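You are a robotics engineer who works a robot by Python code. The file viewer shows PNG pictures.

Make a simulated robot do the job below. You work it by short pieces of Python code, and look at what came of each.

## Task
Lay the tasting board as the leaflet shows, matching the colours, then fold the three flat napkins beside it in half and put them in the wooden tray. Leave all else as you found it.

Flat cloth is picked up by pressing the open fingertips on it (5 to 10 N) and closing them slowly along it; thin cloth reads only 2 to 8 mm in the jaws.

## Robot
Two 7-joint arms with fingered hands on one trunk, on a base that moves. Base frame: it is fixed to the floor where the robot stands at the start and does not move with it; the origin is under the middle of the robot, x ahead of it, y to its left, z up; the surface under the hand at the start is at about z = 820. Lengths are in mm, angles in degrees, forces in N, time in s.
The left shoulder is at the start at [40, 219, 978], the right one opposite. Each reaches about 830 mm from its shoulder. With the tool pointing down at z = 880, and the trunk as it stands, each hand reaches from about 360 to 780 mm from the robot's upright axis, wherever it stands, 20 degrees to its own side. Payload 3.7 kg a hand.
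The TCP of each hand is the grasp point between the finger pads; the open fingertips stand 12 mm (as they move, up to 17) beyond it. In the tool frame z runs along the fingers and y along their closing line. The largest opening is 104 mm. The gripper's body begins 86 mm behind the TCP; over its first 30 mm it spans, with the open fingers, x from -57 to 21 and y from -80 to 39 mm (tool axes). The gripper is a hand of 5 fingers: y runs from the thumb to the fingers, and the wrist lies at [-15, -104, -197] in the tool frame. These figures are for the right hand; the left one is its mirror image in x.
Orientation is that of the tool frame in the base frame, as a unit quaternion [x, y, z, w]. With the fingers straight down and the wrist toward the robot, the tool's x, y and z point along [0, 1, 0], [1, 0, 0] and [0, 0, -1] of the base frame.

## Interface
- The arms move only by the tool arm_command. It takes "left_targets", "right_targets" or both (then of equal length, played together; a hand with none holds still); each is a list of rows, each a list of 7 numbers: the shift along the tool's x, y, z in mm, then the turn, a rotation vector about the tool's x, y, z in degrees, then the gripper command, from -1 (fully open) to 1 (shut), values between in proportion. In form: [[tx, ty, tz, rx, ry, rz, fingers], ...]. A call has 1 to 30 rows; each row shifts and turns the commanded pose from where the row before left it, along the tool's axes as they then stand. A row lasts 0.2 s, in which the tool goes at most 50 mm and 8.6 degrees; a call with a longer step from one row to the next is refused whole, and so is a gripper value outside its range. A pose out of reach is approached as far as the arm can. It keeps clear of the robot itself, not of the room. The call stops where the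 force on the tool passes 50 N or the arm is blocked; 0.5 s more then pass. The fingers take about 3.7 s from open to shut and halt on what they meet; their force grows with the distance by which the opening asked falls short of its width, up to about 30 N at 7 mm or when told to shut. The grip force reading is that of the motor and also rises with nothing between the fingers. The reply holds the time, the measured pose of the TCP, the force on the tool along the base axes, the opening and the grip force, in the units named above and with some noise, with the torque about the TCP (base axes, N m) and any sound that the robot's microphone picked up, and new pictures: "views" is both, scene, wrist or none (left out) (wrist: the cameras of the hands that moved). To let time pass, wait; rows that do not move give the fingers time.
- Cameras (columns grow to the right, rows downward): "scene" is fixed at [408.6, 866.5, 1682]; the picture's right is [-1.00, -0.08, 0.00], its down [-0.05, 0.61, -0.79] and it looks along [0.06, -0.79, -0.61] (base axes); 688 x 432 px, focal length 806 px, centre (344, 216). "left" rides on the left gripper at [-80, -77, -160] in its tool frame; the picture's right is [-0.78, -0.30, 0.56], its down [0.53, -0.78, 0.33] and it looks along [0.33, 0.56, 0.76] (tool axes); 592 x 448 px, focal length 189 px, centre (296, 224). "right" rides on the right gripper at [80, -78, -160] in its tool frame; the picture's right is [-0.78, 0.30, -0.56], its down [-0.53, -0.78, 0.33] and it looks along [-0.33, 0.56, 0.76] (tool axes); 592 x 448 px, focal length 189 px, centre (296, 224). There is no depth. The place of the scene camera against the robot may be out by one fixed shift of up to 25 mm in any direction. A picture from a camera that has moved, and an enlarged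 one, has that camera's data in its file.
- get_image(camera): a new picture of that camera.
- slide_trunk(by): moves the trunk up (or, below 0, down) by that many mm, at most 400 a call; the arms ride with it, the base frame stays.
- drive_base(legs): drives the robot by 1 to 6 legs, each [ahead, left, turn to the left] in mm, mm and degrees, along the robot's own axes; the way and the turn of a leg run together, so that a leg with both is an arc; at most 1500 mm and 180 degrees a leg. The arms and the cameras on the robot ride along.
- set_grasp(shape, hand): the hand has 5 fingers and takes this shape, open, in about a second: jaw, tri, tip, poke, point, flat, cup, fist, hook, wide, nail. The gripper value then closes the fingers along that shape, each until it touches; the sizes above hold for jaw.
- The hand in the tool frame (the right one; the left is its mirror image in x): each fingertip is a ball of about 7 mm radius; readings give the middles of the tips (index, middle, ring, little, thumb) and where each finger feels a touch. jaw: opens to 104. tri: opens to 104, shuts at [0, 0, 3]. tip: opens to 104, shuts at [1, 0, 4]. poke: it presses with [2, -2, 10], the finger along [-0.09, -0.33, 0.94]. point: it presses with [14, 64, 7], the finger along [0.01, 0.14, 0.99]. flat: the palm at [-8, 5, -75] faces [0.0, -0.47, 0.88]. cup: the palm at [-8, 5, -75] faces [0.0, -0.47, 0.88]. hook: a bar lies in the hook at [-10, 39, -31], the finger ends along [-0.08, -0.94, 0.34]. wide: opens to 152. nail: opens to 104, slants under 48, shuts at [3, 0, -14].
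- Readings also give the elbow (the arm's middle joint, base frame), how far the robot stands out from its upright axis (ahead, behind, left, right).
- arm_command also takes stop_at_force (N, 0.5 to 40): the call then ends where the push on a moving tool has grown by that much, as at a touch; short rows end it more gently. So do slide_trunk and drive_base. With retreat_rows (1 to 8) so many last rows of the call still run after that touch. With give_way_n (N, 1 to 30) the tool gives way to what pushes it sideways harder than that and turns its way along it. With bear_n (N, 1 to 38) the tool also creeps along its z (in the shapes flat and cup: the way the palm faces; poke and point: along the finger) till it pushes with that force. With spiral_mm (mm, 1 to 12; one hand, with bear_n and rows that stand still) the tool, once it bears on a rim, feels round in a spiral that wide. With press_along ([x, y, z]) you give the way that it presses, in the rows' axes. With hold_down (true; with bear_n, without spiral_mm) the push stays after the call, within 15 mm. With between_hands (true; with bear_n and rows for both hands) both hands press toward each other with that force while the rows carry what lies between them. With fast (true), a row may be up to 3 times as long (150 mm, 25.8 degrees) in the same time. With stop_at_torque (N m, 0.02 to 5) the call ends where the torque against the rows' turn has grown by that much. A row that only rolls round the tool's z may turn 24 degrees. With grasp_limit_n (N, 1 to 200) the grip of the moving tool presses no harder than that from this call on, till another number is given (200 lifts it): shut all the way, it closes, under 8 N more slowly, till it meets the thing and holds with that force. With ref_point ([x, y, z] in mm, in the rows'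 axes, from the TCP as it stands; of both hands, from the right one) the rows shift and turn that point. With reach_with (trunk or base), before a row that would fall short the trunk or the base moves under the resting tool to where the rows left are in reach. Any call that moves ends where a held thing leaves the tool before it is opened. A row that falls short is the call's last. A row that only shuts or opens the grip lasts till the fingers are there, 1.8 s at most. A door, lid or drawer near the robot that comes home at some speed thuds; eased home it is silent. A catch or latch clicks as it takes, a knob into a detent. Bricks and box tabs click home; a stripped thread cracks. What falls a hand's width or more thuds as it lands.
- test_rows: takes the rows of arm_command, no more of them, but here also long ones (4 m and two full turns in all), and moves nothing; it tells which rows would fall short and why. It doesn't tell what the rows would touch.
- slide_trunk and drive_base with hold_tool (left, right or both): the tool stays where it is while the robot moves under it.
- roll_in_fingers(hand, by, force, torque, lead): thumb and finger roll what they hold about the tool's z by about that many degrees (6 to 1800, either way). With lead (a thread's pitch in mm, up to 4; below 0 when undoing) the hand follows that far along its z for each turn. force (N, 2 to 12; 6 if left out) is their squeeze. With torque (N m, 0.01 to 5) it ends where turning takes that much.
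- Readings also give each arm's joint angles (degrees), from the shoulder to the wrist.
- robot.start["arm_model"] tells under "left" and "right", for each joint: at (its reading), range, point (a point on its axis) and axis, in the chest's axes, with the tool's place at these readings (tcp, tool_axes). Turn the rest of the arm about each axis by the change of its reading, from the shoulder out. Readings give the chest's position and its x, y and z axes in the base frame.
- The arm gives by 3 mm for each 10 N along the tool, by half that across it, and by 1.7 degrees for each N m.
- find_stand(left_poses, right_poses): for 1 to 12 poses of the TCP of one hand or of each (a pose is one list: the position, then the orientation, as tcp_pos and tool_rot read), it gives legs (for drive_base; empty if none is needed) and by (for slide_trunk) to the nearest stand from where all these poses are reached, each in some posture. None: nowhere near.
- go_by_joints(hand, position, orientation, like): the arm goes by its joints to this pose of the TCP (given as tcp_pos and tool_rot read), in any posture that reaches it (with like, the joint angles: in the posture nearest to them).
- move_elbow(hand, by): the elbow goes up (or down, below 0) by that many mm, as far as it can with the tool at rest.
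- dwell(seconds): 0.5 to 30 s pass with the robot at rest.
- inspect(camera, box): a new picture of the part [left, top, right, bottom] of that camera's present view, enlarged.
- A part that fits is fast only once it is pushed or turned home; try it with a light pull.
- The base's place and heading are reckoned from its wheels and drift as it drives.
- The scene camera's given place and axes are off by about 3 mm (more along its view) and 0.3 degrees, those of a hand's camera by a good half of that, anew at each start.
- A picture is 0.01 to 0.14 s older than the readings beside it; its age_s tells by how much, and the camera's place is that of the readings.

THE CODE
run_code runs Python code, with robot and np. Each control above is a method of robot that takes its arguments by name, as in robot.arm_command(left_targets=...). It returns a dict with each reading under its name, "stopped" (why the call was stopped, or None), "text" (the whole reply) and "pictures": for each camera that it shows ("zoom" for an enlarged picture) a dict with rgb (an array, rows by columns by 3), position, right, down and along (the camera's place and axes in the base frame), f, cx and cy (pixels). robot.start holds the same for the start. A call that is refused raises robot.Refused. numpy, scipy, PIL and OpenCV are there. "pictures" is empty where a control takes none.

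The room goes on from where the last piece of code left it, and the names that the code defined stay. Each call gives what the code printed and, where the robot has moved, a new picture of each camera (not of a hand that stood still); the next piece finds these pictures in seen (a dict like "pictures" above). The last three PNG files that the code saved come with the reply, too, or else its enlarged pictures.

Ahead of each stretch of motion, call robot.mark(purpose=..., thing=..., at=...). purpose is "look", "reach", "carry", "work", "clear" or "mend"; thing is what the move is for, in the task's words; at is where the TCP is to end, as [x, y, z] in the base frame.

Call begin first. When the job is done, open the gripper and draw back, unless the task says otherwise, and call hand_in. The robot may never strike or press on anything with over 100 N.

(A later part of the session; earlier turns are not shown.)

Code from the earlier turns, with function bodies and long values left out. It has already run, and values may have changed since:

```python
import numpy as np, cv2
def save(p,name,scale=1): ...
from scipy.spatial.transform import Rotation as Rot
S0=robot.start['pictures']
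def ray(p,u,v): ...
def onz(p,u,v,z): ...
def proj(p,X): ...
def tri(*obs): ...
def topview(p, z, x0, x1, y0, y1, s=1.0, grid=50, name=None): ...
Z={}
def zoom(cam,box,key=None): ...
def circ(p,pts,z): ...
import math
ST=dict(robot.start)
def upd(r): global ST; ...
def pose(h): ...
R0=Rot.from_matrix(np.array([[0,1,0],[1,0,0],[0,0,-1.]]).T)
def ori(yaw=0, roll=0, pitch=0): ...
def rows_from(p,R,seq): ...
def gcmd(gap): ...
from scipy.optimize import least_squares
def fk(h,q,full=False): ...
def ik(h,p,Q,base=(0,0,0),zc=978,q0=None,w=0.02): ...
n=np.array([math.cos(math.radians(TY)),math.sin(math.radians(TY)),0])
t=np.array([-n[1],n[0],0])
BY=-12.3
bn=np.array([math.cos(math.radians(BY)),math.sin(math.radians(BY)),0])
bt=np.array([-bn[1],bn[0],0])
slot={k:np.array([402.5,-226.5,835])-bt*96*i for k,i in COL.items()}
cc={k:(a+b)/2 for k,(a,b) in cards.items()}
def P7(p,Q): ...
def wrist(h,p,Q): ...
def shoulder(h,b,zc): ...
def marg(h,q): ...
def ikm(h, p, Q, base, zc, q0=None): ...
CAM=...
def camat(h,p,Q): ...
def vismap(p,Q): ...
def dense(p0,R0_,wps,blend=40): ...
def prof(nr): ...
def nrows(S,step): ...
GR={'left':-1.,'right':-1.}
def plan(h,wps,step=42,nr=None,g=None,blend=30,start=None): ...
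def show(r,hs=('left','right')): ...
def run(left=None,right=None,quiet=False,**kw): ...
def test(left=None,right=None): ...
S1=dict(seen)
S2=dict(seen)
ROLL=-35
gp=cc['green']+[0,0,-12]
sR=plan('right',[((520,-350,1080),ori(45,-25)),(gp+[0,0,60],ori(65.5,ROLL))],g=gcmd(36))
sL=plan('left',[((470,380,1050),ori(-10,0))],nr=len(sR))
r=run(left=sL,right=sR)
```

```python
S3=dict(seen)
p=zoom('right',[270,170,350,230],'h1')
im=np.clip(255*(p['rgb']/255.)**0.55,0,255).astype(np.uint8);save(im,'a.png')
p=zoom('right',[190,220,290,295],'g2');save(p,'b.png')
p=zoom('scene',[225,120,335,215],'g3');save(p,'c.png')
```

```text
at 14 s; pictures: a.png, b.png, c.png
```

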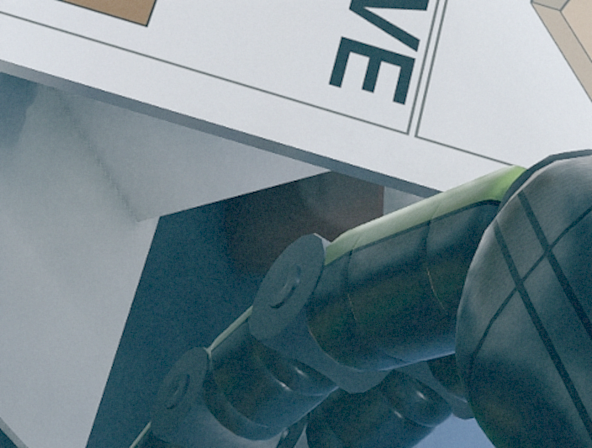

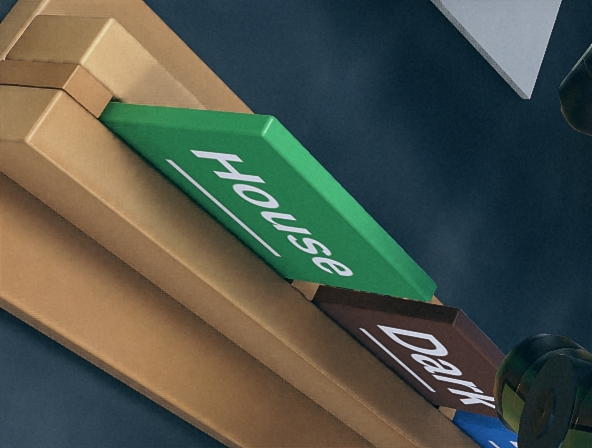

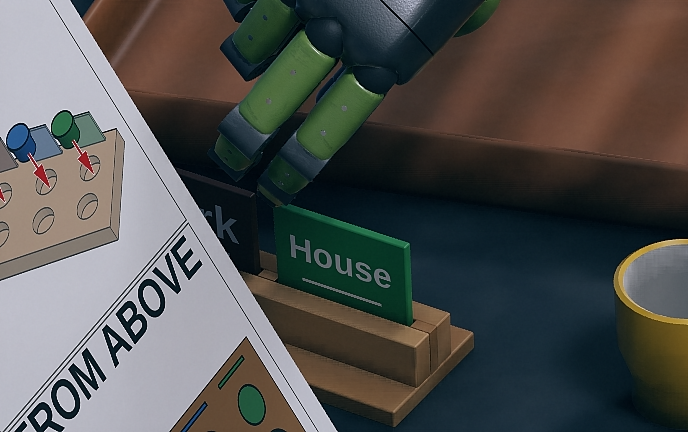

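```python
def sc(p,off=None):
    q=dict(p);q['position']=np.array(p['position'])+(SOFF if off is None else off);return q
SOFF=np.array([9,9.5,-10.])
for z in (873,875.5,878):
    A=[onz(Z['g2'],u,v,z) for u,v in[(263,135),(273,115),(429,301),(437,288)]]
    print(z,A,'thick',np.linalg.norm(A[0]-A[1]).round(1),'len',np.linalg.norm(A[0]-A[2]).round(1),'c',np.mean(A,0),np.degrees(np.arctan2(*(A[2]+A[3]-A[0]-A[1])[[1,0]])))
print(tri((Z['g2'],273,115),(sc(Z['g3']),411,246)),tri((Z['g2'],437,288),(sc(Z['g3']),276,208)))
print(tri((Z['g2'],268,125),(Z['r3'],148,181)),tri((Z['g2'],433,295),(Z['r3'],255,157)))
print('rail top',tri((Z['g2'],113,101),(sc(Z['g3']),412,324)))
p_,R_=pose('right')
for f in ST['right_fingertips'][:2]:
    X=p_+R_.apply(f);print(X,proj(sc(Z['g3']),X),proj(Z['g1'],X))
print(proj(Z['g1'],p_+R_.apply(ST['right_fingertips'][4])))
print('dark obj',onz(Z['h1'],228,240,812),onz(Z['h1'],385,200,872))
```

```text
873 [array([ 591.2, -271.8,  873. ]), array([ 592.5, -268.2,  873. ]), array([ 648. , -297.2,  873. ]), array([ 650.1, -294.4,  873. ])] thick 3.9 len 62.2 c [ 620.5 -282.9  873. ] -24.240391807829138
875.5 [array([ 588.6, -272.1,  875.5]), array([ 589.8, -268.5,  875.5]), array([ 644.3, -296.9,  875.5]), array([ 646.4, -294.2,  875.5])] thick 3.8 len 61.1 c [ 617.3 -282.9  875.5] -24.240391807829084
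878 [array([ 585.9, -272.3,  878. ]), array([ 587.2, -268.8,  878. ]), array([ 640.7, -296.7,  878. ]), array([ 642.7, -294.1,  878. ])] thick 3.7 len 59.9 c [ 614.1 -283.   878. ] -24.240391807829102
(array([ 595.1, -268.3,  871.7]), [0.8975895486060059, 0.8975895486063078]) (array([ 652.5, -294.2,  870.4]), [0.8914457330582819, 0.8914457330586459])
(array([ 517. , -277.7,  943.7]), [0.12008108231192734, 0.12008108231190794]) (array([ 662. , -295.6,  867.1]), [2.476578330267035, 2.476578330266847])
rail top (array([ 595.5, -268.9,  833.6]), [1.8837017648126497, 1.8837017648128593])
[ 628.5 -254.4  913.9] [314.6 171.4] [267.2 165.8]
[ 642.  -260.7  924.1] [279.9 137.7] [304.1 190.9]
[241.6 309.6]
dark obj [ 852.1 -131.4  812. ] [ 834.3 -125.7  872. ]
at 14 s; pictures: none, as the robot has not moved
```

```python
gp=np.array([615.5,-283,865]);Qg=ori(65.7,ROLL)
s1=plan('right',[(gp,Qg)],step=25)
test(right=s1)
s2=plan('right',[(gp+[0,0,60],Qg),((480,-420,960),ori(25,ROLL)),(slot['green']+[0,0,65],ori(BY,ROLL))],start=(gp,Qg))
test(right=s1+s2)
print(ikm('right',gp,Qg,(40,-50,0),1223))
```

```text
TEST right hand would fall short: row 2, 3, 4 (row 2: joint 1, 2 at its end (1 is at the shoulder); short by 20.0 mm and 0.0 degrees; another posture of the arm reaches the last pose; with reach_with the robot looks for a place from which the rows are in reach)
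right fingertips at the last pose, as now bent (base frame): [[620.0, -259.0, 858.0], [634.0, -266.0, 868.0], [602.0, -286.0, 925.0], [606.0, -289.0, 937.0], [606.0, -309.0, 864.0]]
TEST right hand would fall short: row 2, 3, 4 (row 2: joint 1, 2 at its end (1 is at the shoulder); short by 20.0 mm and 0.0 degrees; another posture of the arm reaches the last pose; with reach_with the robot looks for a place from which the rows are in reach)
right fingertips at the last pose, as now bent (base frame): [[366.0, -510.0, 892.0], [363.0, -524.0, 902.0], [336.0, -497.0, 959.0], [334.0, -502.0, 971.0], [315.0, -506.0, 898.0]]
(array([ 48.6,  51.1, -66.8,  93.1,  50.3, -33.2, -30.4]), 0.016572926937920344, array([[  79.5, -198.7, 1223.9],
       [  79.5, -267.2, 1224. ],
       [ 124.4, -341.4, 1184.7],
       [ 244.9, -502.9, 1089.3],
       [ 327.3, -459.8, 1066.3],
       [ 480.6, -336.7, 1035.1],
       [ 517.2, -316.9,  999.2]]))
at 14 s; pictures: scene
```

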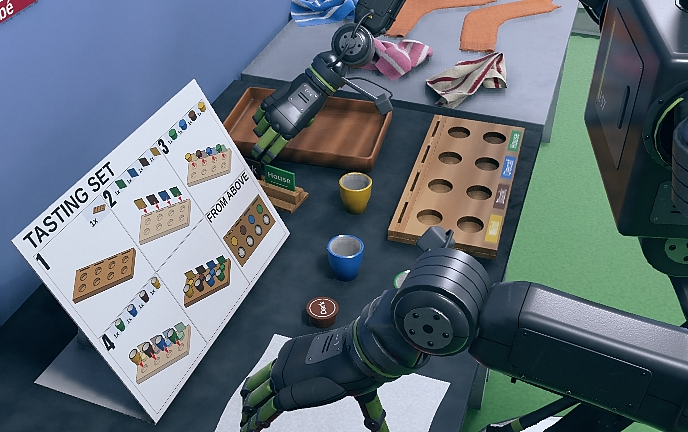

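```python
def basepose():
    b=ST['robot x, y, heading'];return (b[0],b[1],b[2]),ST['chest position'][2]
def w_fk(h,q):
    c=np.array(ST['chest position']);A=np.array(ST['chest axes']).T
    tcp,R,P=fk(h,q,True);return c+A@tcp,Rot.from_matrix(A@R),c+P@A.T
def jpath(h,q1,N=10):
    q0=np.array(ST[h+'_joint angles'])
    for a in np.linspace(0,1,N+1):
        p,R,P=w_fk(h,q0+(q1-q0)*a)
        cam=p+R.apply(CAM[h][0]);print(round(a,1),'tcp',p,'nt',np.round([p@n,p@t]),'cam',cam,'elb',P[3])
b,zc=basepose()
q1,e,P=ikm('right',gp+[0,0,60],Qg,b,zc,q0=np.array([48,51,-67,93,50,-33,-30.]));print(q1,e)
jpath('right',q1)
```

```text
[ 47.2  51.6 -55.3  99.   54.  -44.5 -34.4] 0.0033744100939596595
0.0 tcp [ 622.8 -278.2  924.5] nt [ 673. -111.] cam [ 447.4 -283.5 1010. ] elb [ 328.6 -446.3 1312.7]
0.1 tcp [ 644.5 -402.9  988.9] nt [ 726. -226.] cam [ 460.8 -367.3 1044.2] elb [ 279.  -487.7 1339.2]
0.2 tcp [ 630.6 -513.  1036.2] nt [ 740. -336.] cam [ 452.4 -440.  1068.1] elb [ 225.  -522.9 1346. ]
0.3 tcp [ 594.8 -598.5 1054.8] nt [ 727. -428.] cam [ 430.7 -494.9 1074.8] elb [ 173.8 -550.7 1332.8]
0.4 tcp [ 554.8 -651.4 1042.3] nt [ 702. -489.] cam [ 406.3 -526.5 1063.2] elb [ 132.7 -570.5 1302.1]
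0.5 tcp [ 526.2 -667.  1005.7] nt [ 678. -512.] cam [ 389.  -532.1 1038.6] elb [ 107.1 -581.6 1258.7]
0.6 tcp [ 518.7 -644.3  958.9] nt [ 665. -492.] cam [ 384.2 -512.5 1010.2] elb [ 100.7 -583.6 1209.3]
0.7 tcp [ 533.2 -586.6  917.7] nt [ 665. -432.] cam [ 392.2 -471.5  988. ] elb [ 114.1 -576.6 1161.3]
0.8 tcp [ 562.7 -500.6  895.1] nt [ 671. -341.] cam [ 408.5 -415.6  979.4] elb [ 145.5 -560.9 1121.7]
0.9 tcp [ 595.  -395.6  897.8] nt [ 676. -232.] cam [ 427.  -352.3  987.2] elb [ 190.7 -536.9 1096.6]
1.0 tcp [ 617.3 -282.1  924. ] nt [ 669. -116.] cam [ 442.  -288.6 1009.6] elb [ 243.4 -505.4 1089.9]
at 14 s; pictures: none, as the robot has not moved
```

```python
s1=plan('right',[(gp+[0,0,57],Qg)],step=25)
for mid in [((480,-420,960),ori(25,ROLL)),((480,-450,1000),ori(30,ROLL))]:
    s2=plan('right',[mid,(slot['green']+[0,0,65],ori(BY,ROLL)),(slot['green']+[0,0,25],ori(BY,ROLL))],start=(gp+[0,0,57],Qg))
    test(right=s1+s2)
for q0 in ([-60,130,30,120,-16,-60,86],[9,80,-56,131,0,-89,67]):
    print(ikm('right',slot['green']+[0,0,25],ori(BY,ROLL),b,zc,q0=np.array(q0,float))[:2])
```

```text
TEST every row is in reach
right fingertips at the last pose, as now bent (base frame): [[366.0, -510.0, 852.0], [363.0, -524.0, 862.0], [336.0, -497.0, 920.0], [334.0, -502.0, 932.0], [315.0, -506.0, 858.0]]
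TEST every row is in reach
right fingertips at the last pose, as now bent (base frame): [[366.0, -510.0, 851.0], [363.0, -524.0, 862.0], [336.0, -497.0, 919.0], [334.0, -502.0, 931.0], [315.0, -505.0, 857.0]]
(array([-63.5, 117.8,   2.5, 130.9,  10.2, -76.8, 102.8]), 0.14678226535159625)
(array([ 12.3,  84.4, -57.9, 130.9,   4.5, -81.1,  70.7]), 0.0306035648366559)
at 14 s; pictures: scene
```

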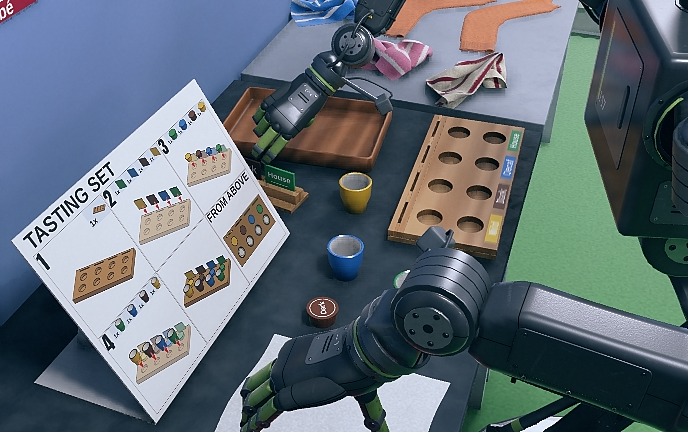

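```python
r=run(right=plan('right',[(gp+[0,0,50],Qg)],nr=2))
dz=gp[2]-pose('right')[0][2]
r=upd(robot.slide_trunk(by=float(dz),stop_at_force=8));show(r,['right'])
zoom('right',[230,190,330,290],'g4');zoom('scene',[225,120,335,215],'g5');
```

```text
t 15.6 stopped None
right [ 614.6 -284.5  915.1] ypr [ 65.4 -34.6  -0.2] F [-0.1, 0.0, -0.3] gap 36.2 gf 0.0 q [-66.1, 143.8, 24.0, 99.1, -24.2, -13.9, 94.2] elb [325.9, -450.9, 1312.0]
base [40.4, -49.9, -0.1] chest [42.4, -49.6, 1222.1]
right joints allow a turn about the tool's z of: [10.0, -30.0]
t 19.2 stopped None
right [ 614.5 -285.2  865.8] ypr [ 65.4 -34.6  -0.2] F [0.1, -0.6, 0.2] gap 36.2 gf 0.0 q [-66.3, 144.0, 23.8, 98.8, -25.3, -14.0, 95.4] elb [326.0, -450.0, 1263.0]
base [40.4, -49.9, -0.1] chest [42.1, -49.7, 1174.3]
at 19 s; pictures: scene, right, left, 104_zoom.png, 105_zoom.png
```

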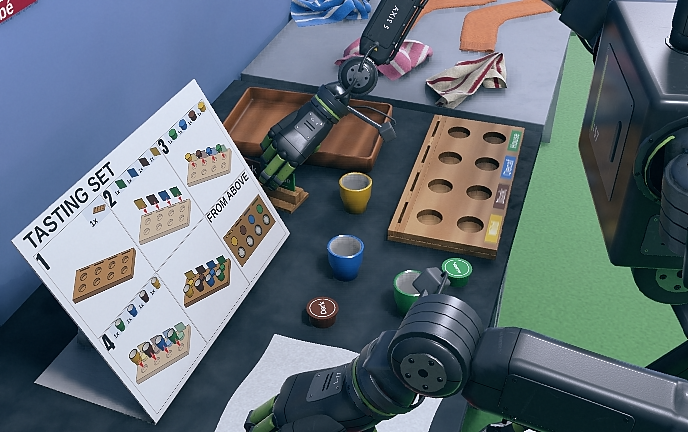

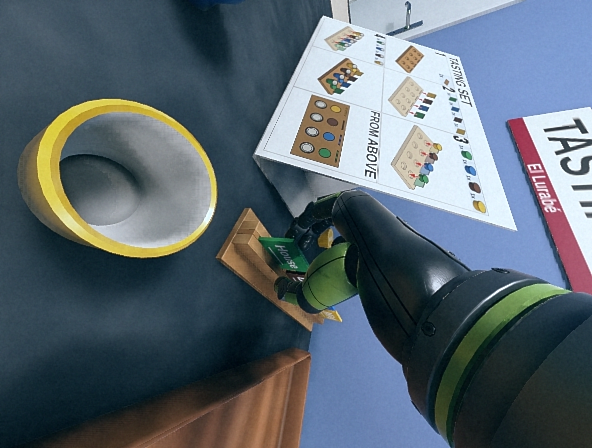

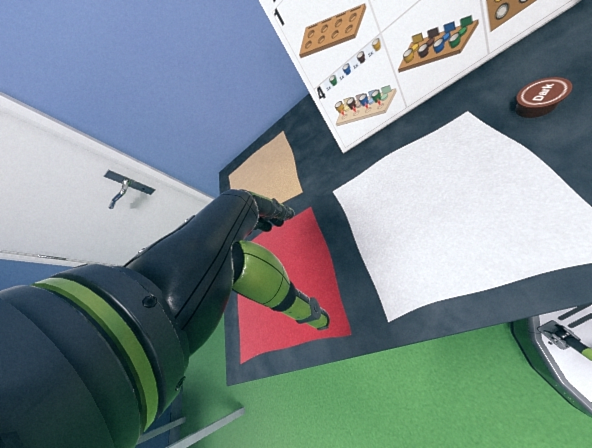

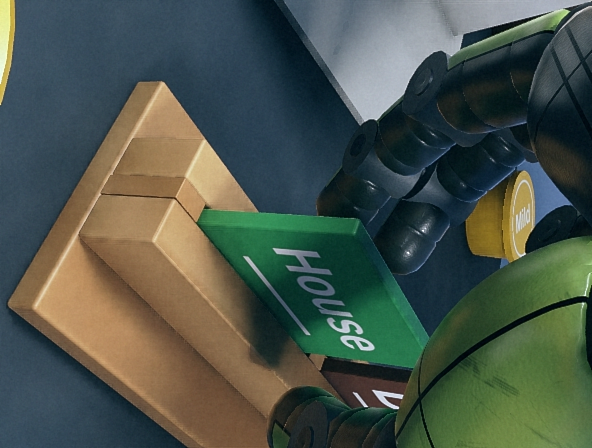

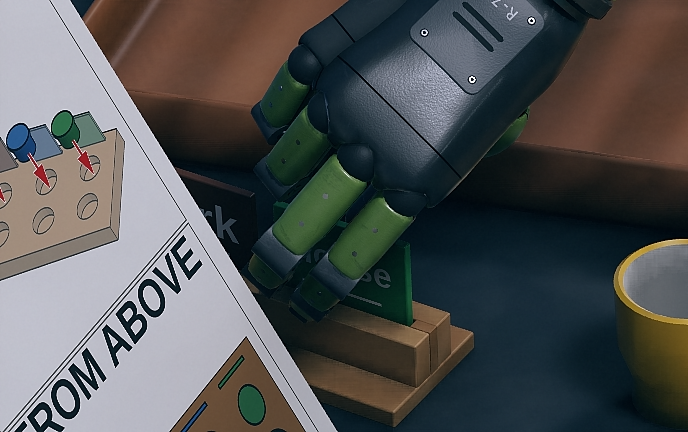

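```python
def totool(X,h='right'):
    p_,R_=pose(h);return R_.inv().apply(np.array(X)-p_)
for a,b_ in [((263,135),(353,236)),((273,115),(359,219)),((100,120),(197,222)),((113,101),(206,208)),((27,141),(156,240)),((289,281),(305,355))]:
    X,e=tri((Z['g2'],*a),(Z['g4'],*b_));print(X,round(e[0],1),'tool',totool(X))
p_,R_=pose('right')
print([proj(Z['g4'],p_+R_.apply(f)) for f in ST['right_fingertips']])
```

```text
[ 584.8 -272.3  879. ] 0.1 tool [ 19.1  -0.5 -29.2]
[ 585.7 -268.8  879.3] 0.1 tool [ 19.5   3.  -29.9]
[ 583.5 -272.5  843.1] 0.4 tool [40.4 -1.4 -0.3]
[ 584.5 -269.1  843.9] 0.2 tool [40.3  2.1 -1.3]
[ 569.7 -278.4  844.7] 0.3 tool [ 47.8 -12.4  -7.4]
[ 640.6 -297.5  841.9] 0.2 tool [-10.2  -0.4  36.1]
[array([342.6, 203.6]), array([398.4, 241.7]), array([609.3, 356.3]), array([678.8, 380.8]), array([303.8, 421.5])]
at 19 s; pictures: none, as the robot has not moved
```

```python
r=upd(robot.arm_command(right_targets=[[0,1.3,0,0,0,0,gcmd(20)],[0,0,0,0,0,0,1],[0,0,0,0,0,0,1],[0,0,0,0,0,0,1]],grasp_limit_n=18));GR['right']=1.
show(r,['right']);print(r['text'])
zoom('right',[230,190,330,290],'g6');
```

```text
t 21.9 stopped None
right [ 615.7 -282.9  866.1] ypr [ 65.4 -34.6  -0.2] F [0.9, 0.5, 0.3] gap 0.0 gf 18.0 q [-66.4, 144.3, 23.9, 98.7, -25.1, -14.0, 95.5] elb [328.0, -449.1, 1263.0]
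base [40.4, -49.8, -0.1] chest [42.1, -49.5, 1174.3]
left_mean force: [0.0, -0.16, -0.01]|right_mean force: [0.66, 0.59, 0.38]|right_touch: [[8.1, 1.3, 5.3], [-7.9, 1.4, 3.3], -, -, [-0.2, -3.4, 2.1]]|right joints allow a turn about the tool's z of: [10.0, -30.0]
time_s: 21.9
left_tcp_pos: [470.7, 380.0, 1000.5]
left_tool_rot: [0.766, 0.643, -0.002, -0.001]
left_force: [0.0, -0.2, 0.1]
left_mean force: [0.0, -0.16, -0.01]
left_ft_torque: [0.03, 0.01, 0.02]
left_finger_gap: 103.8
left_gripper_force: 0.1
left_shape: jaw
left_fingertips: [[-5.9, 58.2, 3.0], [10.8, 59.0, 4.3], [28.0, 59.8, 0.9], [43.5, 57.2, -18.9], [0.2, -59.8, 1.4]]
left_joint angles: [80.6, 92.6, -76.2, 111.1, -94.1, 57.5, -169.7]
left_elbow: [86.1, 486.1, 1179.1]
right_tcp_pos: [615.7, -282.9, 866.1]
right_tool_rot: [0.203, 0.933, -0.062, 0.291]
right_force: [0.9, 0.5, 0.3]
right_mean force: [0.66, 0.59, 0.38]
right_ft_torque: [0.07, 0.04, 0.03]
right_finger_gap: 0.0
right_gripper_force: 18.0
right_shape: tri
right_fingertips: [[7.5, 5.3, 4.9], [-7.6, 6.1, 3.2], [-24.9, -7.2, -63.1], [-36.1, -6.9, -68.1], [-0.1, -8.0, 2.2]]
right_touch: [[8.1, 1.3, 5.3], [-7.9, 1.4, 3.3], -, -, [-0.2, -3.4, 2.1]]
right_joint angles: [-66.4, 144.3, 23.9, 98.7, -25.1, -14.0, 95.5]
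right_elbow: [328.0, -449.1, 1263.0]
right joints allow a turn about the tool's z of: [10.0, -30.0]
trunk travel left (down, up): [-410.0, 61.0]
robot x, y, heading: [40.4, -49.8, -0.1]
stands out: [600.0, 340.0, 600.0, 470.0]
chest position: [42.1, -49.5, 1174.3]
chest axes: [[1.0, -0.0005, -0.0017], [0.0005, 1.0, -0.0011], [0.0017, 0.0011, 1.0]]
at 22 s; pictures: scene, right, 108_zoom.png
```

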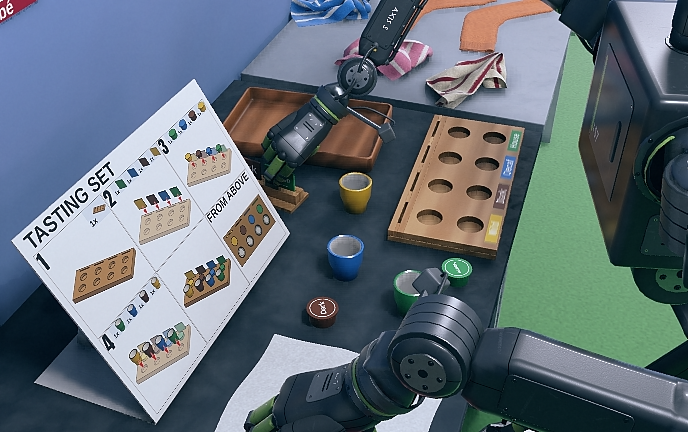

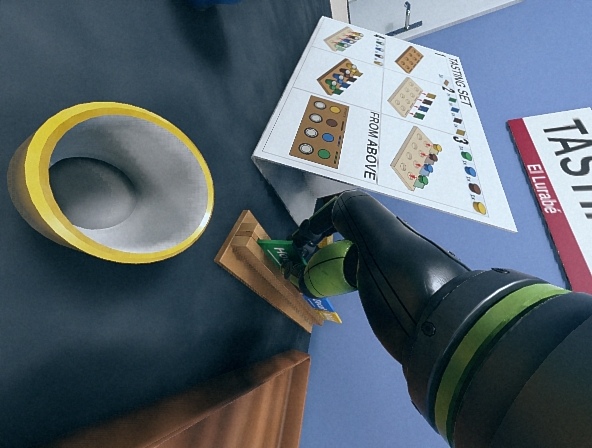

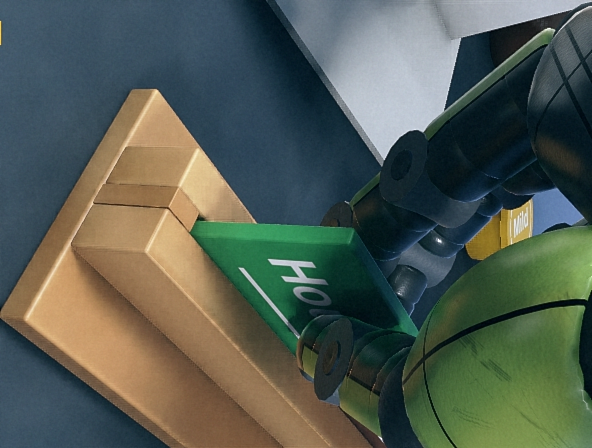

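```python
robot.mark(purpose='carry',thing='green card',at=list(map(float,slot['green']+[0,0,22])))
r=upd(robot.slide_trunk(by=52));show(r,['right'])
zoom('right',[220,200,330,300],'g7');zoom('scene',[225,110,335,205],'g8');
```

```text
t 23.1 stopped None
right [ 615.8 -283.9  917.1] ypr [ 65.4 -34.9  -0.2] F [0.3, -0.2, 0.0] gap 0.0 gf 18.1 q [-66.1, 144.3, 23.4, 99.0, -26.1, -14.6, 96.4] elb [327.1, -448.0, 1314.9]
base [40.5, -49.9, -0.1] chest [42.6, -49.5, 1224.8]
right_touch: [[7.9, 0.7, 4.3], [-9.0, 1.2, 2.5], -, -, [-0.6, -3.2, 2.8]]
at 23 s; pictures: scene, right, left, 111_zoom.png, 112_zoom.png
```

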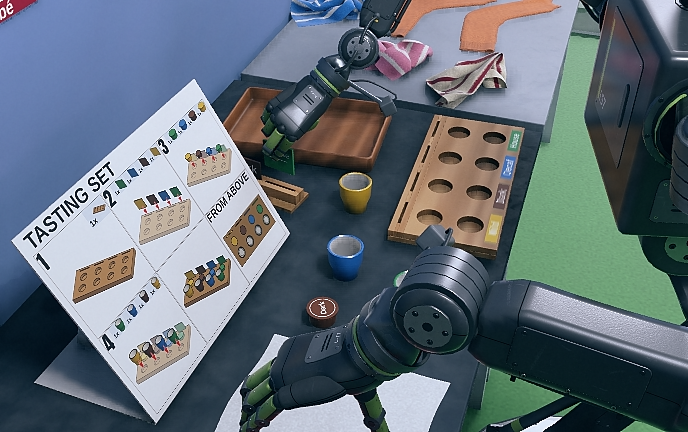

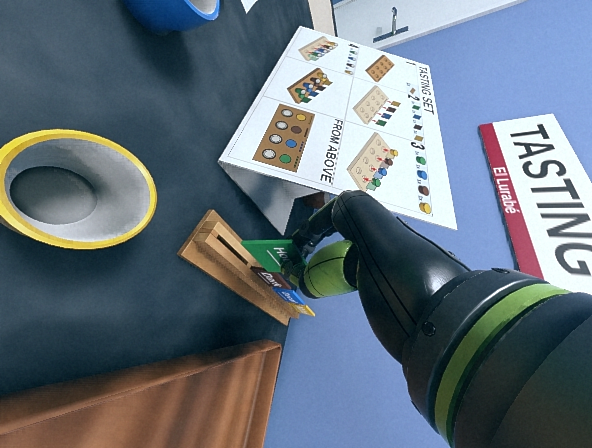

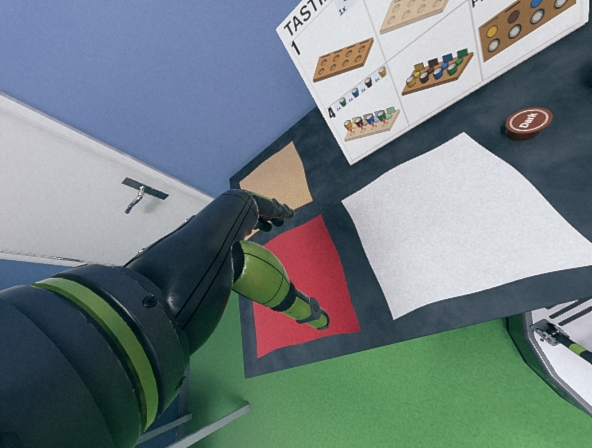

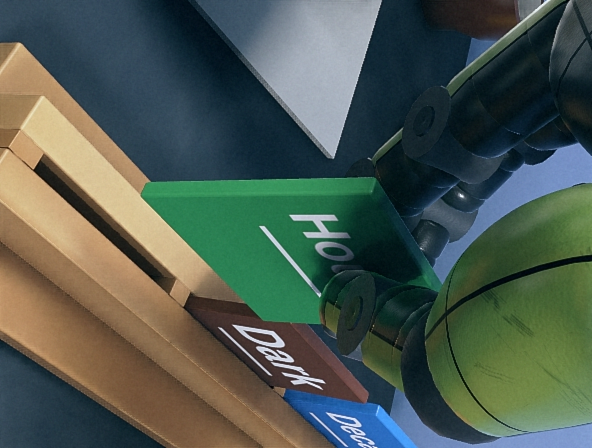

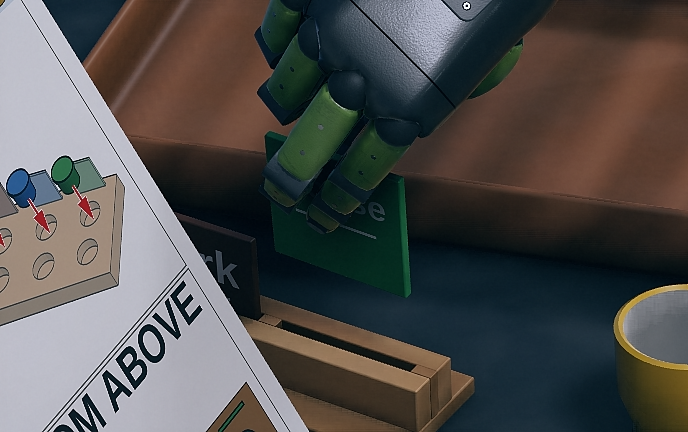

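```python
CW,CT,CH=60.,4.,50.
def cardpts(x,H=None):
    # card frame: a along (toward camera side), b normal (tool y), c down; origin bottom middle
    Rc=Rot.from_euler('y',-ROLL,degrees=True)*Rot.from_rotvec(np.radians(x[3:6]))
    H=x[6] if H is None else H
    o=np.array(x[:3]);f=lambda a,b,c:o+Rc.apply([a,b,c])
    return dict(nb=f(30,-2,0),nt=f(30,-2,-H),fb=f(-30,-2,0),ft=f(-30,-2,-H),NB=f(30,2,0),NT=f(30,2,-H),FB=f(-30,2,0),FT=f(-30,2,-H)),Rc
def fitcard(p,obs,ymid=-1.1,Hfix=None,pr=None):
    p_,R_=pr if pr else pose('right')
    def f(x):
        C,Rc=cardpts(x)
        e=[(proj(p,p_+R_.apply(C[k]))-v)/1.5 for k,v in obs.items()]
        e.append([(Rc.inv().apply(np.array([0,ymid,3])-x[:3])[1])/0.7,(x[6]-(Hfix or 50))/(0.2 if Hfix else 5)]);e.append(x[3:6]/6)
        return np.concatenate(e)
    s=least_squares(f,np.array([20,0,30,0,0,0,50.]));return s.x,np.abs(s.fun).max()
x,e=fitcard(Z['g7'],dict(nb=(140,195),nt=(372,193),fb=(262,322),NB=(146,181),NT=(376,177)));print(x.round(2),e)
C,Rc=cardpts(x);p_,R_=pose('right')
for k in('NT','NB','FB','FT'):print(k,p_+R_.apply(C[k]),proj(sc(Z['g8']),p_+R_.apply(C[k])))
print('obs',(399,179),(406,297),(274,256),(265,134))
xg=x
print('dark cup',tri((Z['g7'],425,5),(Z['h1'],228,240)),onz(Z['g7'],425,10,818))
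```

```text
[25.4 -4.6 33.1  5.  -1.6  0.4 55.6] 1.119403971724897
NT [ 586.5 -268.   929.9] [429.4 166.2]
NB [ 585.8 -272.8  874.5] [437.8 281.4]
FB [ 640.3 -298.   876. ] [306.7 235.3]
FT [ 641.  -293.1  931.4] [294.9 120.6]
obs (399, 179) (406, 297) (274, 256) (265, 134)
dark cup (array([ 788.4, -155. ,  842.7]), [0.5686262579210039, 0.5686262579212393]) [ 842.4 -136.3  818. ]
at 23 s; pictures: none, as the robot has not moved
```

```python
def cardtarget(x,bottom,yaw=BY,tilt=0):
    C,Rc=cardpts(x);Q=ori(yaw,tilt)*Rc.inv()
    return np.array(bottom)-Q.apply(x[:3]),Q
pT,QT=cardtarget(xg,slot['green']+[-5,0,28]);print(pT)
s=plan('right',[((520,-370,975),ori(42,ROLL)),(pT+[30,5,50],QT),(pT,QT)],step=38)
test(right=s)
r=run(right=s)
zoom('right',[190,180,320,310],'g9');zoom('scene',[385,80,495,160],'g10');
```

```text
[ 336.5 -511.   904.9]
TEST every row is in reach
right fingertips at the last pose, as now bent (base frame): [[343.0, -509.0, 897.0], [341.0, -521.0, 908.0], [330.0, -495.0, 974.0], [326.0, -501.0, 984.0], [329.0, -511.0, 903.0]]
t 27.3 stopped None
right [ 337.7 -511.6  905.7] ypr [-15.3 -33.4  -6.4] F [0.5, 0.0, -0.4] gap 0.0 gf 18.8 q [-39.4, 107.0, -13.9, 138.4, 4.3, -79.1, 94.2] elb [151.0, -575.1, 1280.9]
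base [40.4, -49.9, -0.1] chest [41.0, -50.4, 1224.8]
right_touch: [[8.1, 1.0, 3.6], [-9.5, 0.9, 2.7], -, -, [-0.2, -3.0, 3.5]]|right joints allow a turn about the tool's z of: [10.0, -200.0]
at 27 s; pictures: scene, right, 116_zoom.png, 117_zoom.png
```

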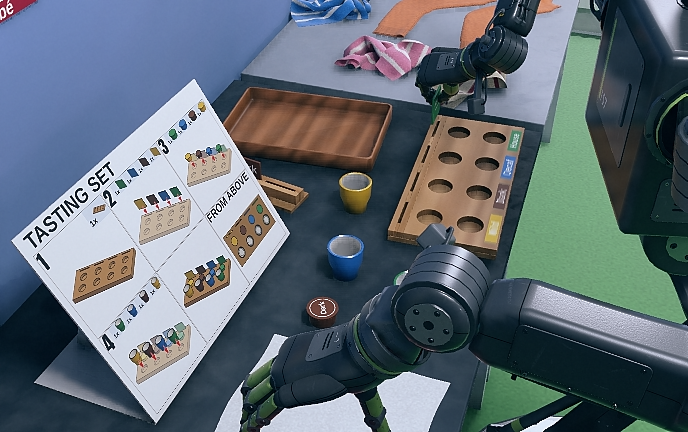

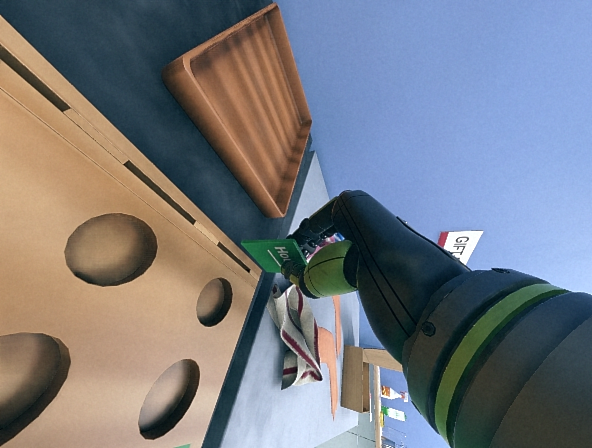

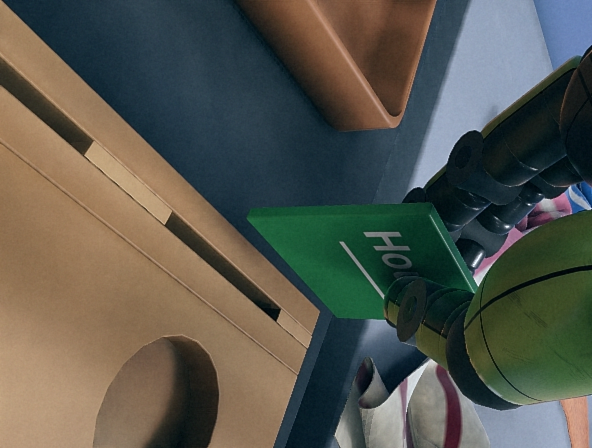

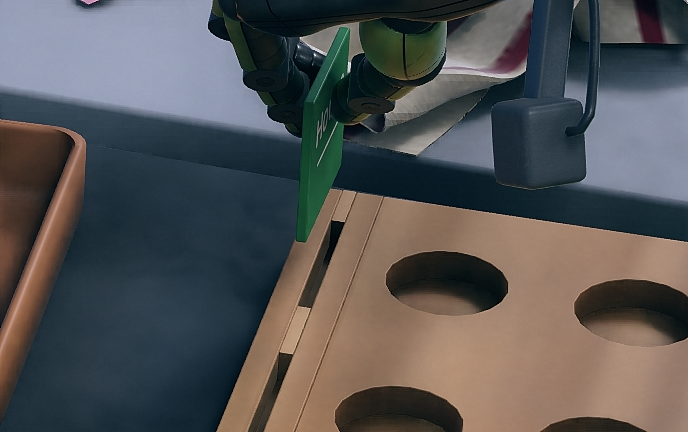

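```python
def slotpts(y):
    # y: x,y,z,yaw,length,width,pitch
    a=np.array([-math.sin(math.radians(y[3])),math.cos(math.radians(y[3])),0]);b_=np.array([a[1],-a[0],0]);o=np.array(y[:3])
    L,W,Pt=y[4]/2,y[5]/2,y[6]
    D={}
    for j in (-1,0,1,2):
        sfx='' if j==0 else str(j)
        oo=o+a*Pt*j
        D.update({'n'+sfx:oo+a*L-b_*W,'N'+sfx:oo+a*L+b_*W,'f'+sfx:oo-a*L-b_*W,'F'+sfx:oo-a*L+b_*W})
    return D
def joint(ph,ch,sh,ps,cs,ss,y0,x0=None,fix=None,verbose=True):
    p_,R_=pose('right')
    def f(v):
        x=v[:7];y=v[7:14];off=v[14:17];C,Rc=cardpts(x);S=slotpts(y);e=[]
        for k,uv in ch.items():e.append((proj(ph,p_+R_.apply(C[k]))-uv)/1.5)
        for k,uv in sh.items():e.append((proj(ph,S[k])-uv)/1.5)
        if ps is not None:
            q=sc(ps,off)
            for k,uv in cs.items():e.append((proj(q,p_+R_.apply(C[k]))-uv)/1.2)
            for k,uv in ss.items():e.append((proj(q,S[k])-uv)/1.2)
        F=fix or {}
        e.append([(Rc.inv().apply(np.array([0,-1.1,3])-x[:3])[1])/1.0,(x[6]-F.get('H',55))/(.3 if 'H' in F else 4),(y[4]-F.get('L',62))/(.2 if 'L' in F else 2),(y[5]-F.get('W',5.5))/(.2 if 'W' in F else 1),(y[6]-96)/.5])
        e.append((off-SOFF)/15);e.append(x[3:6]/10)
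        return np.concatenate(e)
    s=least_squares(f,np.r_[xg if x0 is None else x0,y0,BY,62,5.5,96,SOFF]);v=s.x
    x=v[:7];y=v[7:14];C,Rc=cardpts(x)
    bm=p_+R_.apply(x[:3]);Rs=ori(y[3]);rel=Rs.inv().apply(bm-y[:3]);ang=np.degrees((Rs.inv()*R_*Rc).as_rotvec())
    if verbose:
        print('card',x.round(2).tolist(),'\nslot',y.round(2).tolist(),'off',v[14:],'maxres',np.abs(s.fun).max().round(1),'rms',np.sqrt(np.mean(s.fun**2)).round(2))
        print('card bottom rel slot (along,across,down)',rel.round(2).tolist(),'angles',ang.round(2).tolist())
    return x,y,rel,ang
x,y,rel,ang=joint(Z['g9'],dict(nb=(247,219),NB=(251,208),nt=(428,215),NT=(431,203),fb=(335,317)),dict(N=(172,211),n=(165,225),F=(281,309),f=(275,321),F1=(93,141),f1=(84,155)),
 Z['g10'],dict(NB=(297,240),nb=(305,242),NT=(304,103),nt=(313,104),FT=(341,27),ft=(350,28),fb=(341,163)),dict(N=(298,306),n=(311,308),F=(332,220),f=(345,221),F1=(279,352),f1=(293,354)),slot['green'])
def overlay(p,pts,name,k=2):
    im=cv2.resize(p['rgb'],None,fx=k,fy=k,interpolation=cv2.INTER_CUBIC)
    for X in pts:
        u,v=proj(p,X)*k;cv2.circle(im,(int(round(u)),int(round(v))),2,(255,0,0),-1)
    save(im,name)
p_,R_=pose('right');C,_=cardpts(x)
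overlay(Z['g9'],[p_+R_.apply(v) for v in C.values()]+list(slotpts(y).values()),'a.png')
```

```text
card [25.76, -4.47, 33.49, 6.33, -0.48, 1.36, 55.78] 
slot [335.11, -505.91, 838.82, -11.77, 63.14, 4.87, 95.78] off [-1.6 14.9  0.4] maxres 1.4 rms 0.52
card bottom rel slot (along,across,down) [-2.12, 3.18, -24.5] angles [0.99, 0.97, 1.26]
at 27 s; pictures: a.png
```

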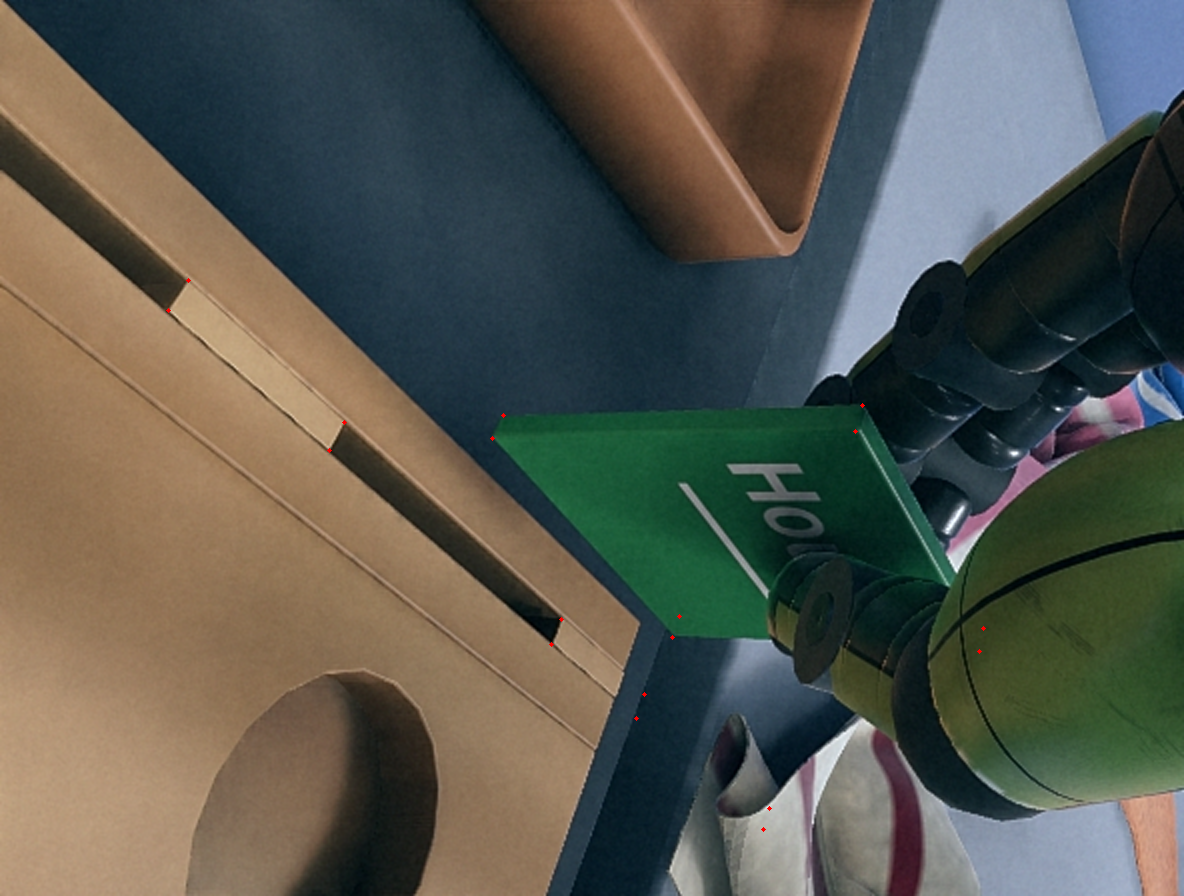

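```python
xg,yg=x,y
pT,QT=cardtarget(xg,yg[:3]+[0,0,4],yg[3])
r=run(right=plan('right',[(pT,QT)],nr=3));print(pT,(QT*R0.inv()).as_euler('ZXY',degrees=True))
def predict(x,y,ph,ps,off):
    p_,R_=pose('right');C,_=cardpts(x);S=slotpts(y)
    print('hand',{k:proj(ph,p_+R_.apply(C[k])).round(0).tolist() for k in('nb','NB','nt','NT','fb')},{k:proj(ph,S[k]).round(0).tolist() for k in('n','N','f','F','f1','F1')})
zoom('right',[212,210,311,285],'g11');zoom('scene',[385,85,495,155],'g12');
```

```text
t 28.2 stopped None
right [ 333.5 -508.   885.1] ypr [-14.2 -34.4  -7.1] F [0.0, -0.5, -0.1] gap 0.0 gf 18.2 q [-51.6, 100.7, -3.7, 136.6, -1.8, -81.3, 90.1] elb [136.7, -581.9, 1244.9]
base [40.4, -49.9, -0.1] chest [40.8, -50.6, 1224.8]
right_touch: [[8.6, -0.9, 4.6], [-11.2, 0.7, 3.3], -, -, [0.4, -3.1, 2.3]]|right joints allow a turn about the tool's z of: [10.0, -180.0]
[ 334.5 -508.   885.2] [-14.8 -34.4  -7.7]
at 28 s; pictures: scene, right, 120_zoom.png, 121_zoom.png
```

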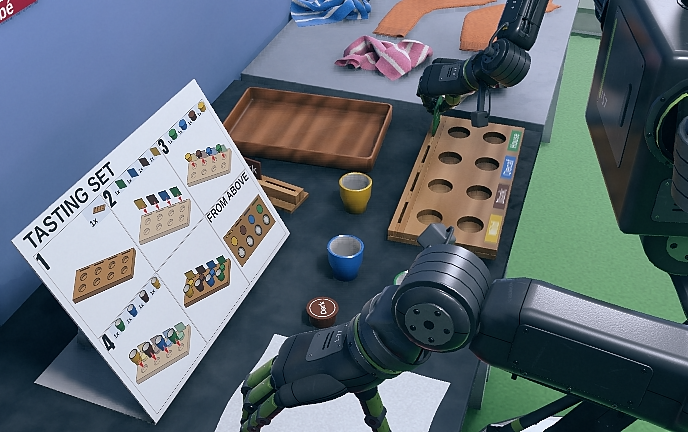

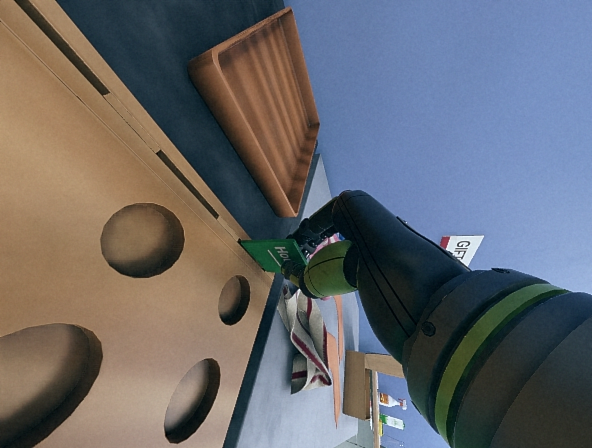

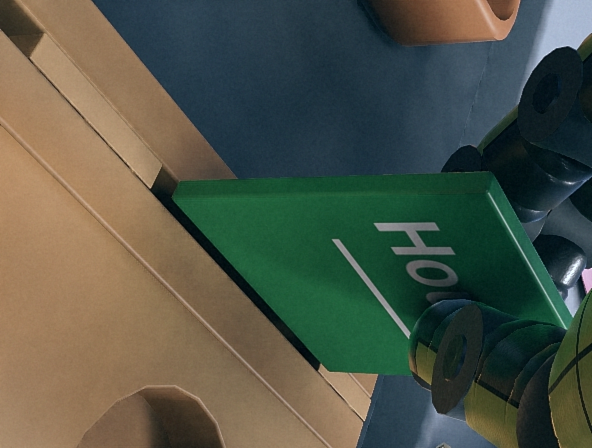

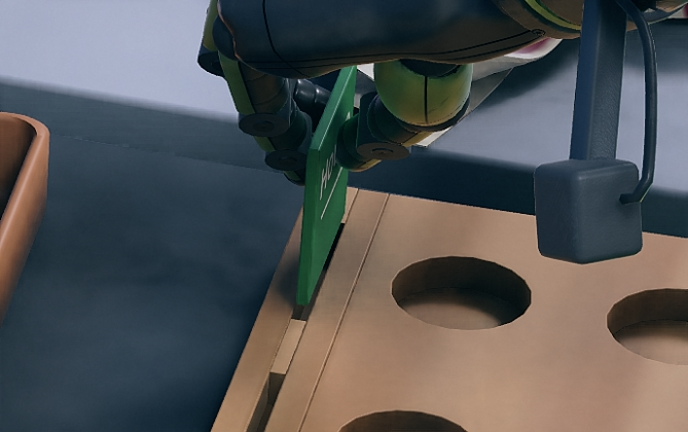

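```python
FIX=dict(H=56,L=63,W=5)
x,y,rel,ang=joint(Z['g11'],dict(nb=(172,196),NB=(178,181),nt=(486,190),NT=(491,172),fb=(330,371)),dict(N=(163,166),n=(151,189),f=(318,369),F1=(44,34),f1=(30,59)),
 Z['g12'],dict(NB=(296,303),nb=(306,305),NT=(309,148),nt=(319,150),fb=(342,222)),dict(N=(292,319),n=(306,321),f=(346,222),F1=(271,372),f1=(286,374)),yg[:3],xg,FIX)
```

```text
card [25.52, -3.35, 34.95, 6.32, 0.24, 1.38, 55.99] 
slot [335.27, -506.29, 839.12, -11.48, 63.05, 4.87, 95.67] off [-2.1  4.  -6.1] maxres 5.5 rms 1.49
card bottom rel slot (along,across,down) [-0.88, -0.36, -2.6] angles [0.5, 0.65, 0.03]
at 28 s; pictures: none, as the robot has not moved
```

```python
x,y,rel,ang=joint(Z['g11'],dict(nb=(172,196),NB=(178,181),nt=(486,190),NT=(491,172),fb=(330,371)),dict(N=(163,166),n=(151,189),f=(318,369),F1=(44,34),f1=(30,59)),
 Z['g12'],dict(NB=(296,303),nb=(306,305),NT=(309,148),nt=(319,150)),dict(N=(292,319),n=(306,321),F1=(271,372),f1=(286,374)),yg[:3],xg,FIX)
```

```text
card [25.24, -3.69, 33.97, 5.81, -0.92, 1.6, 56.12] 
slot [335.36, -506.12, 839.32, -11.16, 63.09, 4.84, 95.7] off [ -3.2 -12.2 -16.4] maxres 2.6 rms 0.99
card bottom rel slot (along,across,down) [-0.74, -0.87, -3.33] angles [-0.02, -0.49, 0.63]
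at 28 s; pictures: none, as the robot has not moved
```

```python
def shift(h,ds,g=None,**kw):
    p_,R_=pose(h);g=GR[h] if g is None else g;GR[h]=g
    rows=[[*map(float,R_.inv().apply(np.array(d,float))),0,0,0,float(g)] for d in ds]
    r=upd(robot.arm_command(**{h+'_targets':rows},**kw));show(r,[h]);return r
z0=pose('right')[0][2]
r=shift('right',[bt*0.8+bn*0.6+[0,0,-1]]+[[0,0,-2]]*3+[[0,0,-3]]*7,stop_at_force=5)
print('sank',z0-pose('right')[0][2])
zoom('right',[212,210,311,285],'g11');zoom('scene',[385,85,495,155],'g12');
```

```text
t 30.9 stopped stopped in row 9 (right hand): the force on the tool changed by as much as was asked; the commanded pose now lies on the row's line, as far along as the tool got
right [ 335.  -507.2  870.1] ypr [-14.6 -34.3  -7.6] F [-0.3, -0.4, 1.6] gap 0.0 gf 17.5 q [-38.4, 80.0, -8.8, 134.4, -7.2, -79.8, 69.9] elb [58.9, -582.0, 1167.0]
base [40.4, -49.9, -0.1] chest [40.7, -50.2, 1223.8]
right_touch: [[8.0, -0.3, 4.2], [-10.3, 0.5, 3.4], -, -, [-1.0, -2.7, 3.2]]|right joints allow a turn about the tool's z of: [340.0, -170.0]
sank 15.0
at 31 s; pictures: scene, right, 124_zoom.png, 125_zoom.png
```

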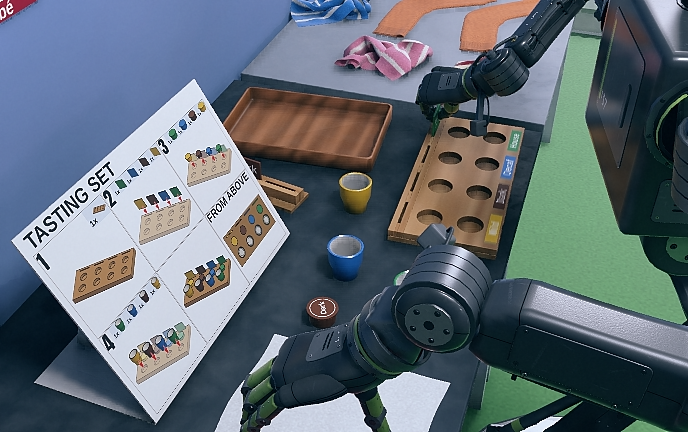

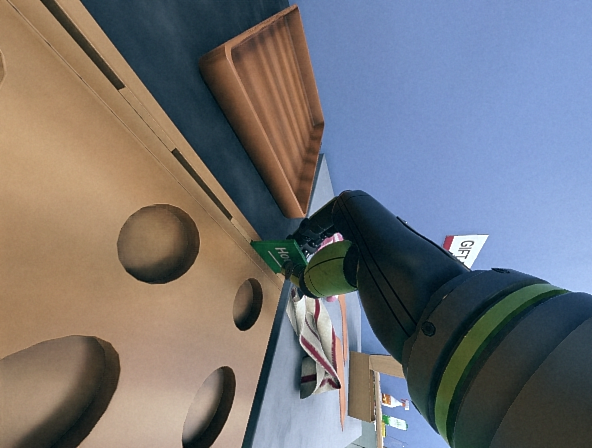

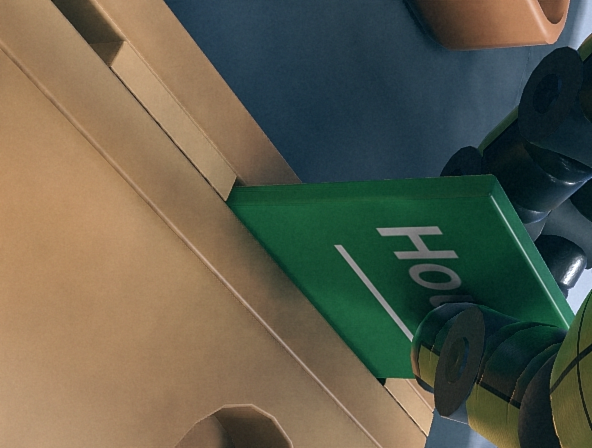

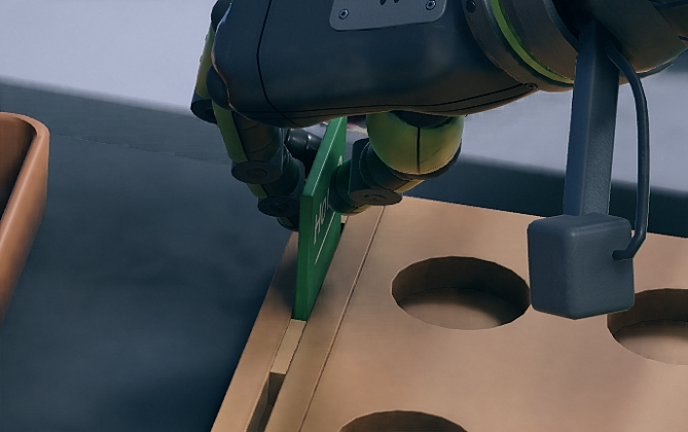

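```python
robot.mark(purpose='clear',thing='green card',at=list(map(float,pose('right')[0]+[0,0,70])))
p_,R_=pose('right')
r=run(right=[(p_,R_,gcmd(30))],quiet=True)
r=run(right=plan('right',[(p_+[0,0,45],R_),(p_+[25,20,85],ori(-5,ROLL))],g=gcmd(34),step=35))
gp=np.array([682,-312,866.]);b,zc=basepose()
q1,e,P=ikm('right',gp+[0,0,50],Qg,b,zc,q0=np.array([48,51,-67,93,50,-33,-30.]));print(q1,e)
jpath('right',q1,8)
```

```text
t 34.0 stopped None
right [ 360.6 -487.3  955.3] ypr [ -5.  -34.9   0.4] F [-0.1, -0.5, -0.1] gap 33.3 gf 0.1 q [-27.4, 115.1, -12.6, 142.3, 20.0, -73.1, 83.4] elb [157.0, -559.1, 1330.8]
base [40.4, -49.8, -0.1] chest [41.2, -50.4, 1223.8]
right joints allow a turn about the tool's z of: [70.0, -50.0]
[ 53.4  44.6 -56.5  78.6  66.9 -41.3 -52.7] 0.002108671083998829
0.0 tcp [ 360.4 -485.9  956.9] nt [ 472. -379.] cam [ 297.3 -322.4 1042.7] elb [ 157.9 -556.6 1332.4]
0.1 tcp [ 367.5 -523.1  943.5] nt [ 488. -413.] cam [ 314.6 -358.1 1033.2] elb [ 123.3 -573.7 1299.1]
0.2 tcp [ 379.2 -541.   921.3] nt [ 504. -427.] cam [ 327.8 -382.5 1022.9] elb [ 102.8 -583.2 1256.3]
0.4 tcp [ 401.9 -539.6  895. ] nt [ 526. -420.] cam [ 341.8 -395.1 1011.5] elb [  98.7 -584.6 1209.4]
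0.5 tcp [ 438.9 -520.2  871. ] nt [ 557. -392.] cam [ 360.3 -396.7 1000.1] elb [ 111.5 -578.1 1163.9]
0.6 tcp [ 489.7 -484.9  856.3] nt [ 597. -345.] cam [ 385.8 -388.8  990.6] elb [ 139.6 -563.8 1125.5]
0.8 tcp [ 550.9 -436.3  856.5] nt [ 644. -282.] cam [ 419.2 -372.4  985.6] elb [ 179.8 -542.1 1098.9]
0.9 tcp [ 617.3 -377.6  875.7] nt [ 693. -209.] cam [ 460.3 -348.7  987.9] elb [ 227.6 -513.6 1087.3]
1.0 tcp [ 682.8 -311.9  915.5] nt [ 740. -128.] cam [ 507.4 -318.5 1000.8] elb [ 277.6 -479.1 1092.4]
at 34 s; pictures: scene, right
```

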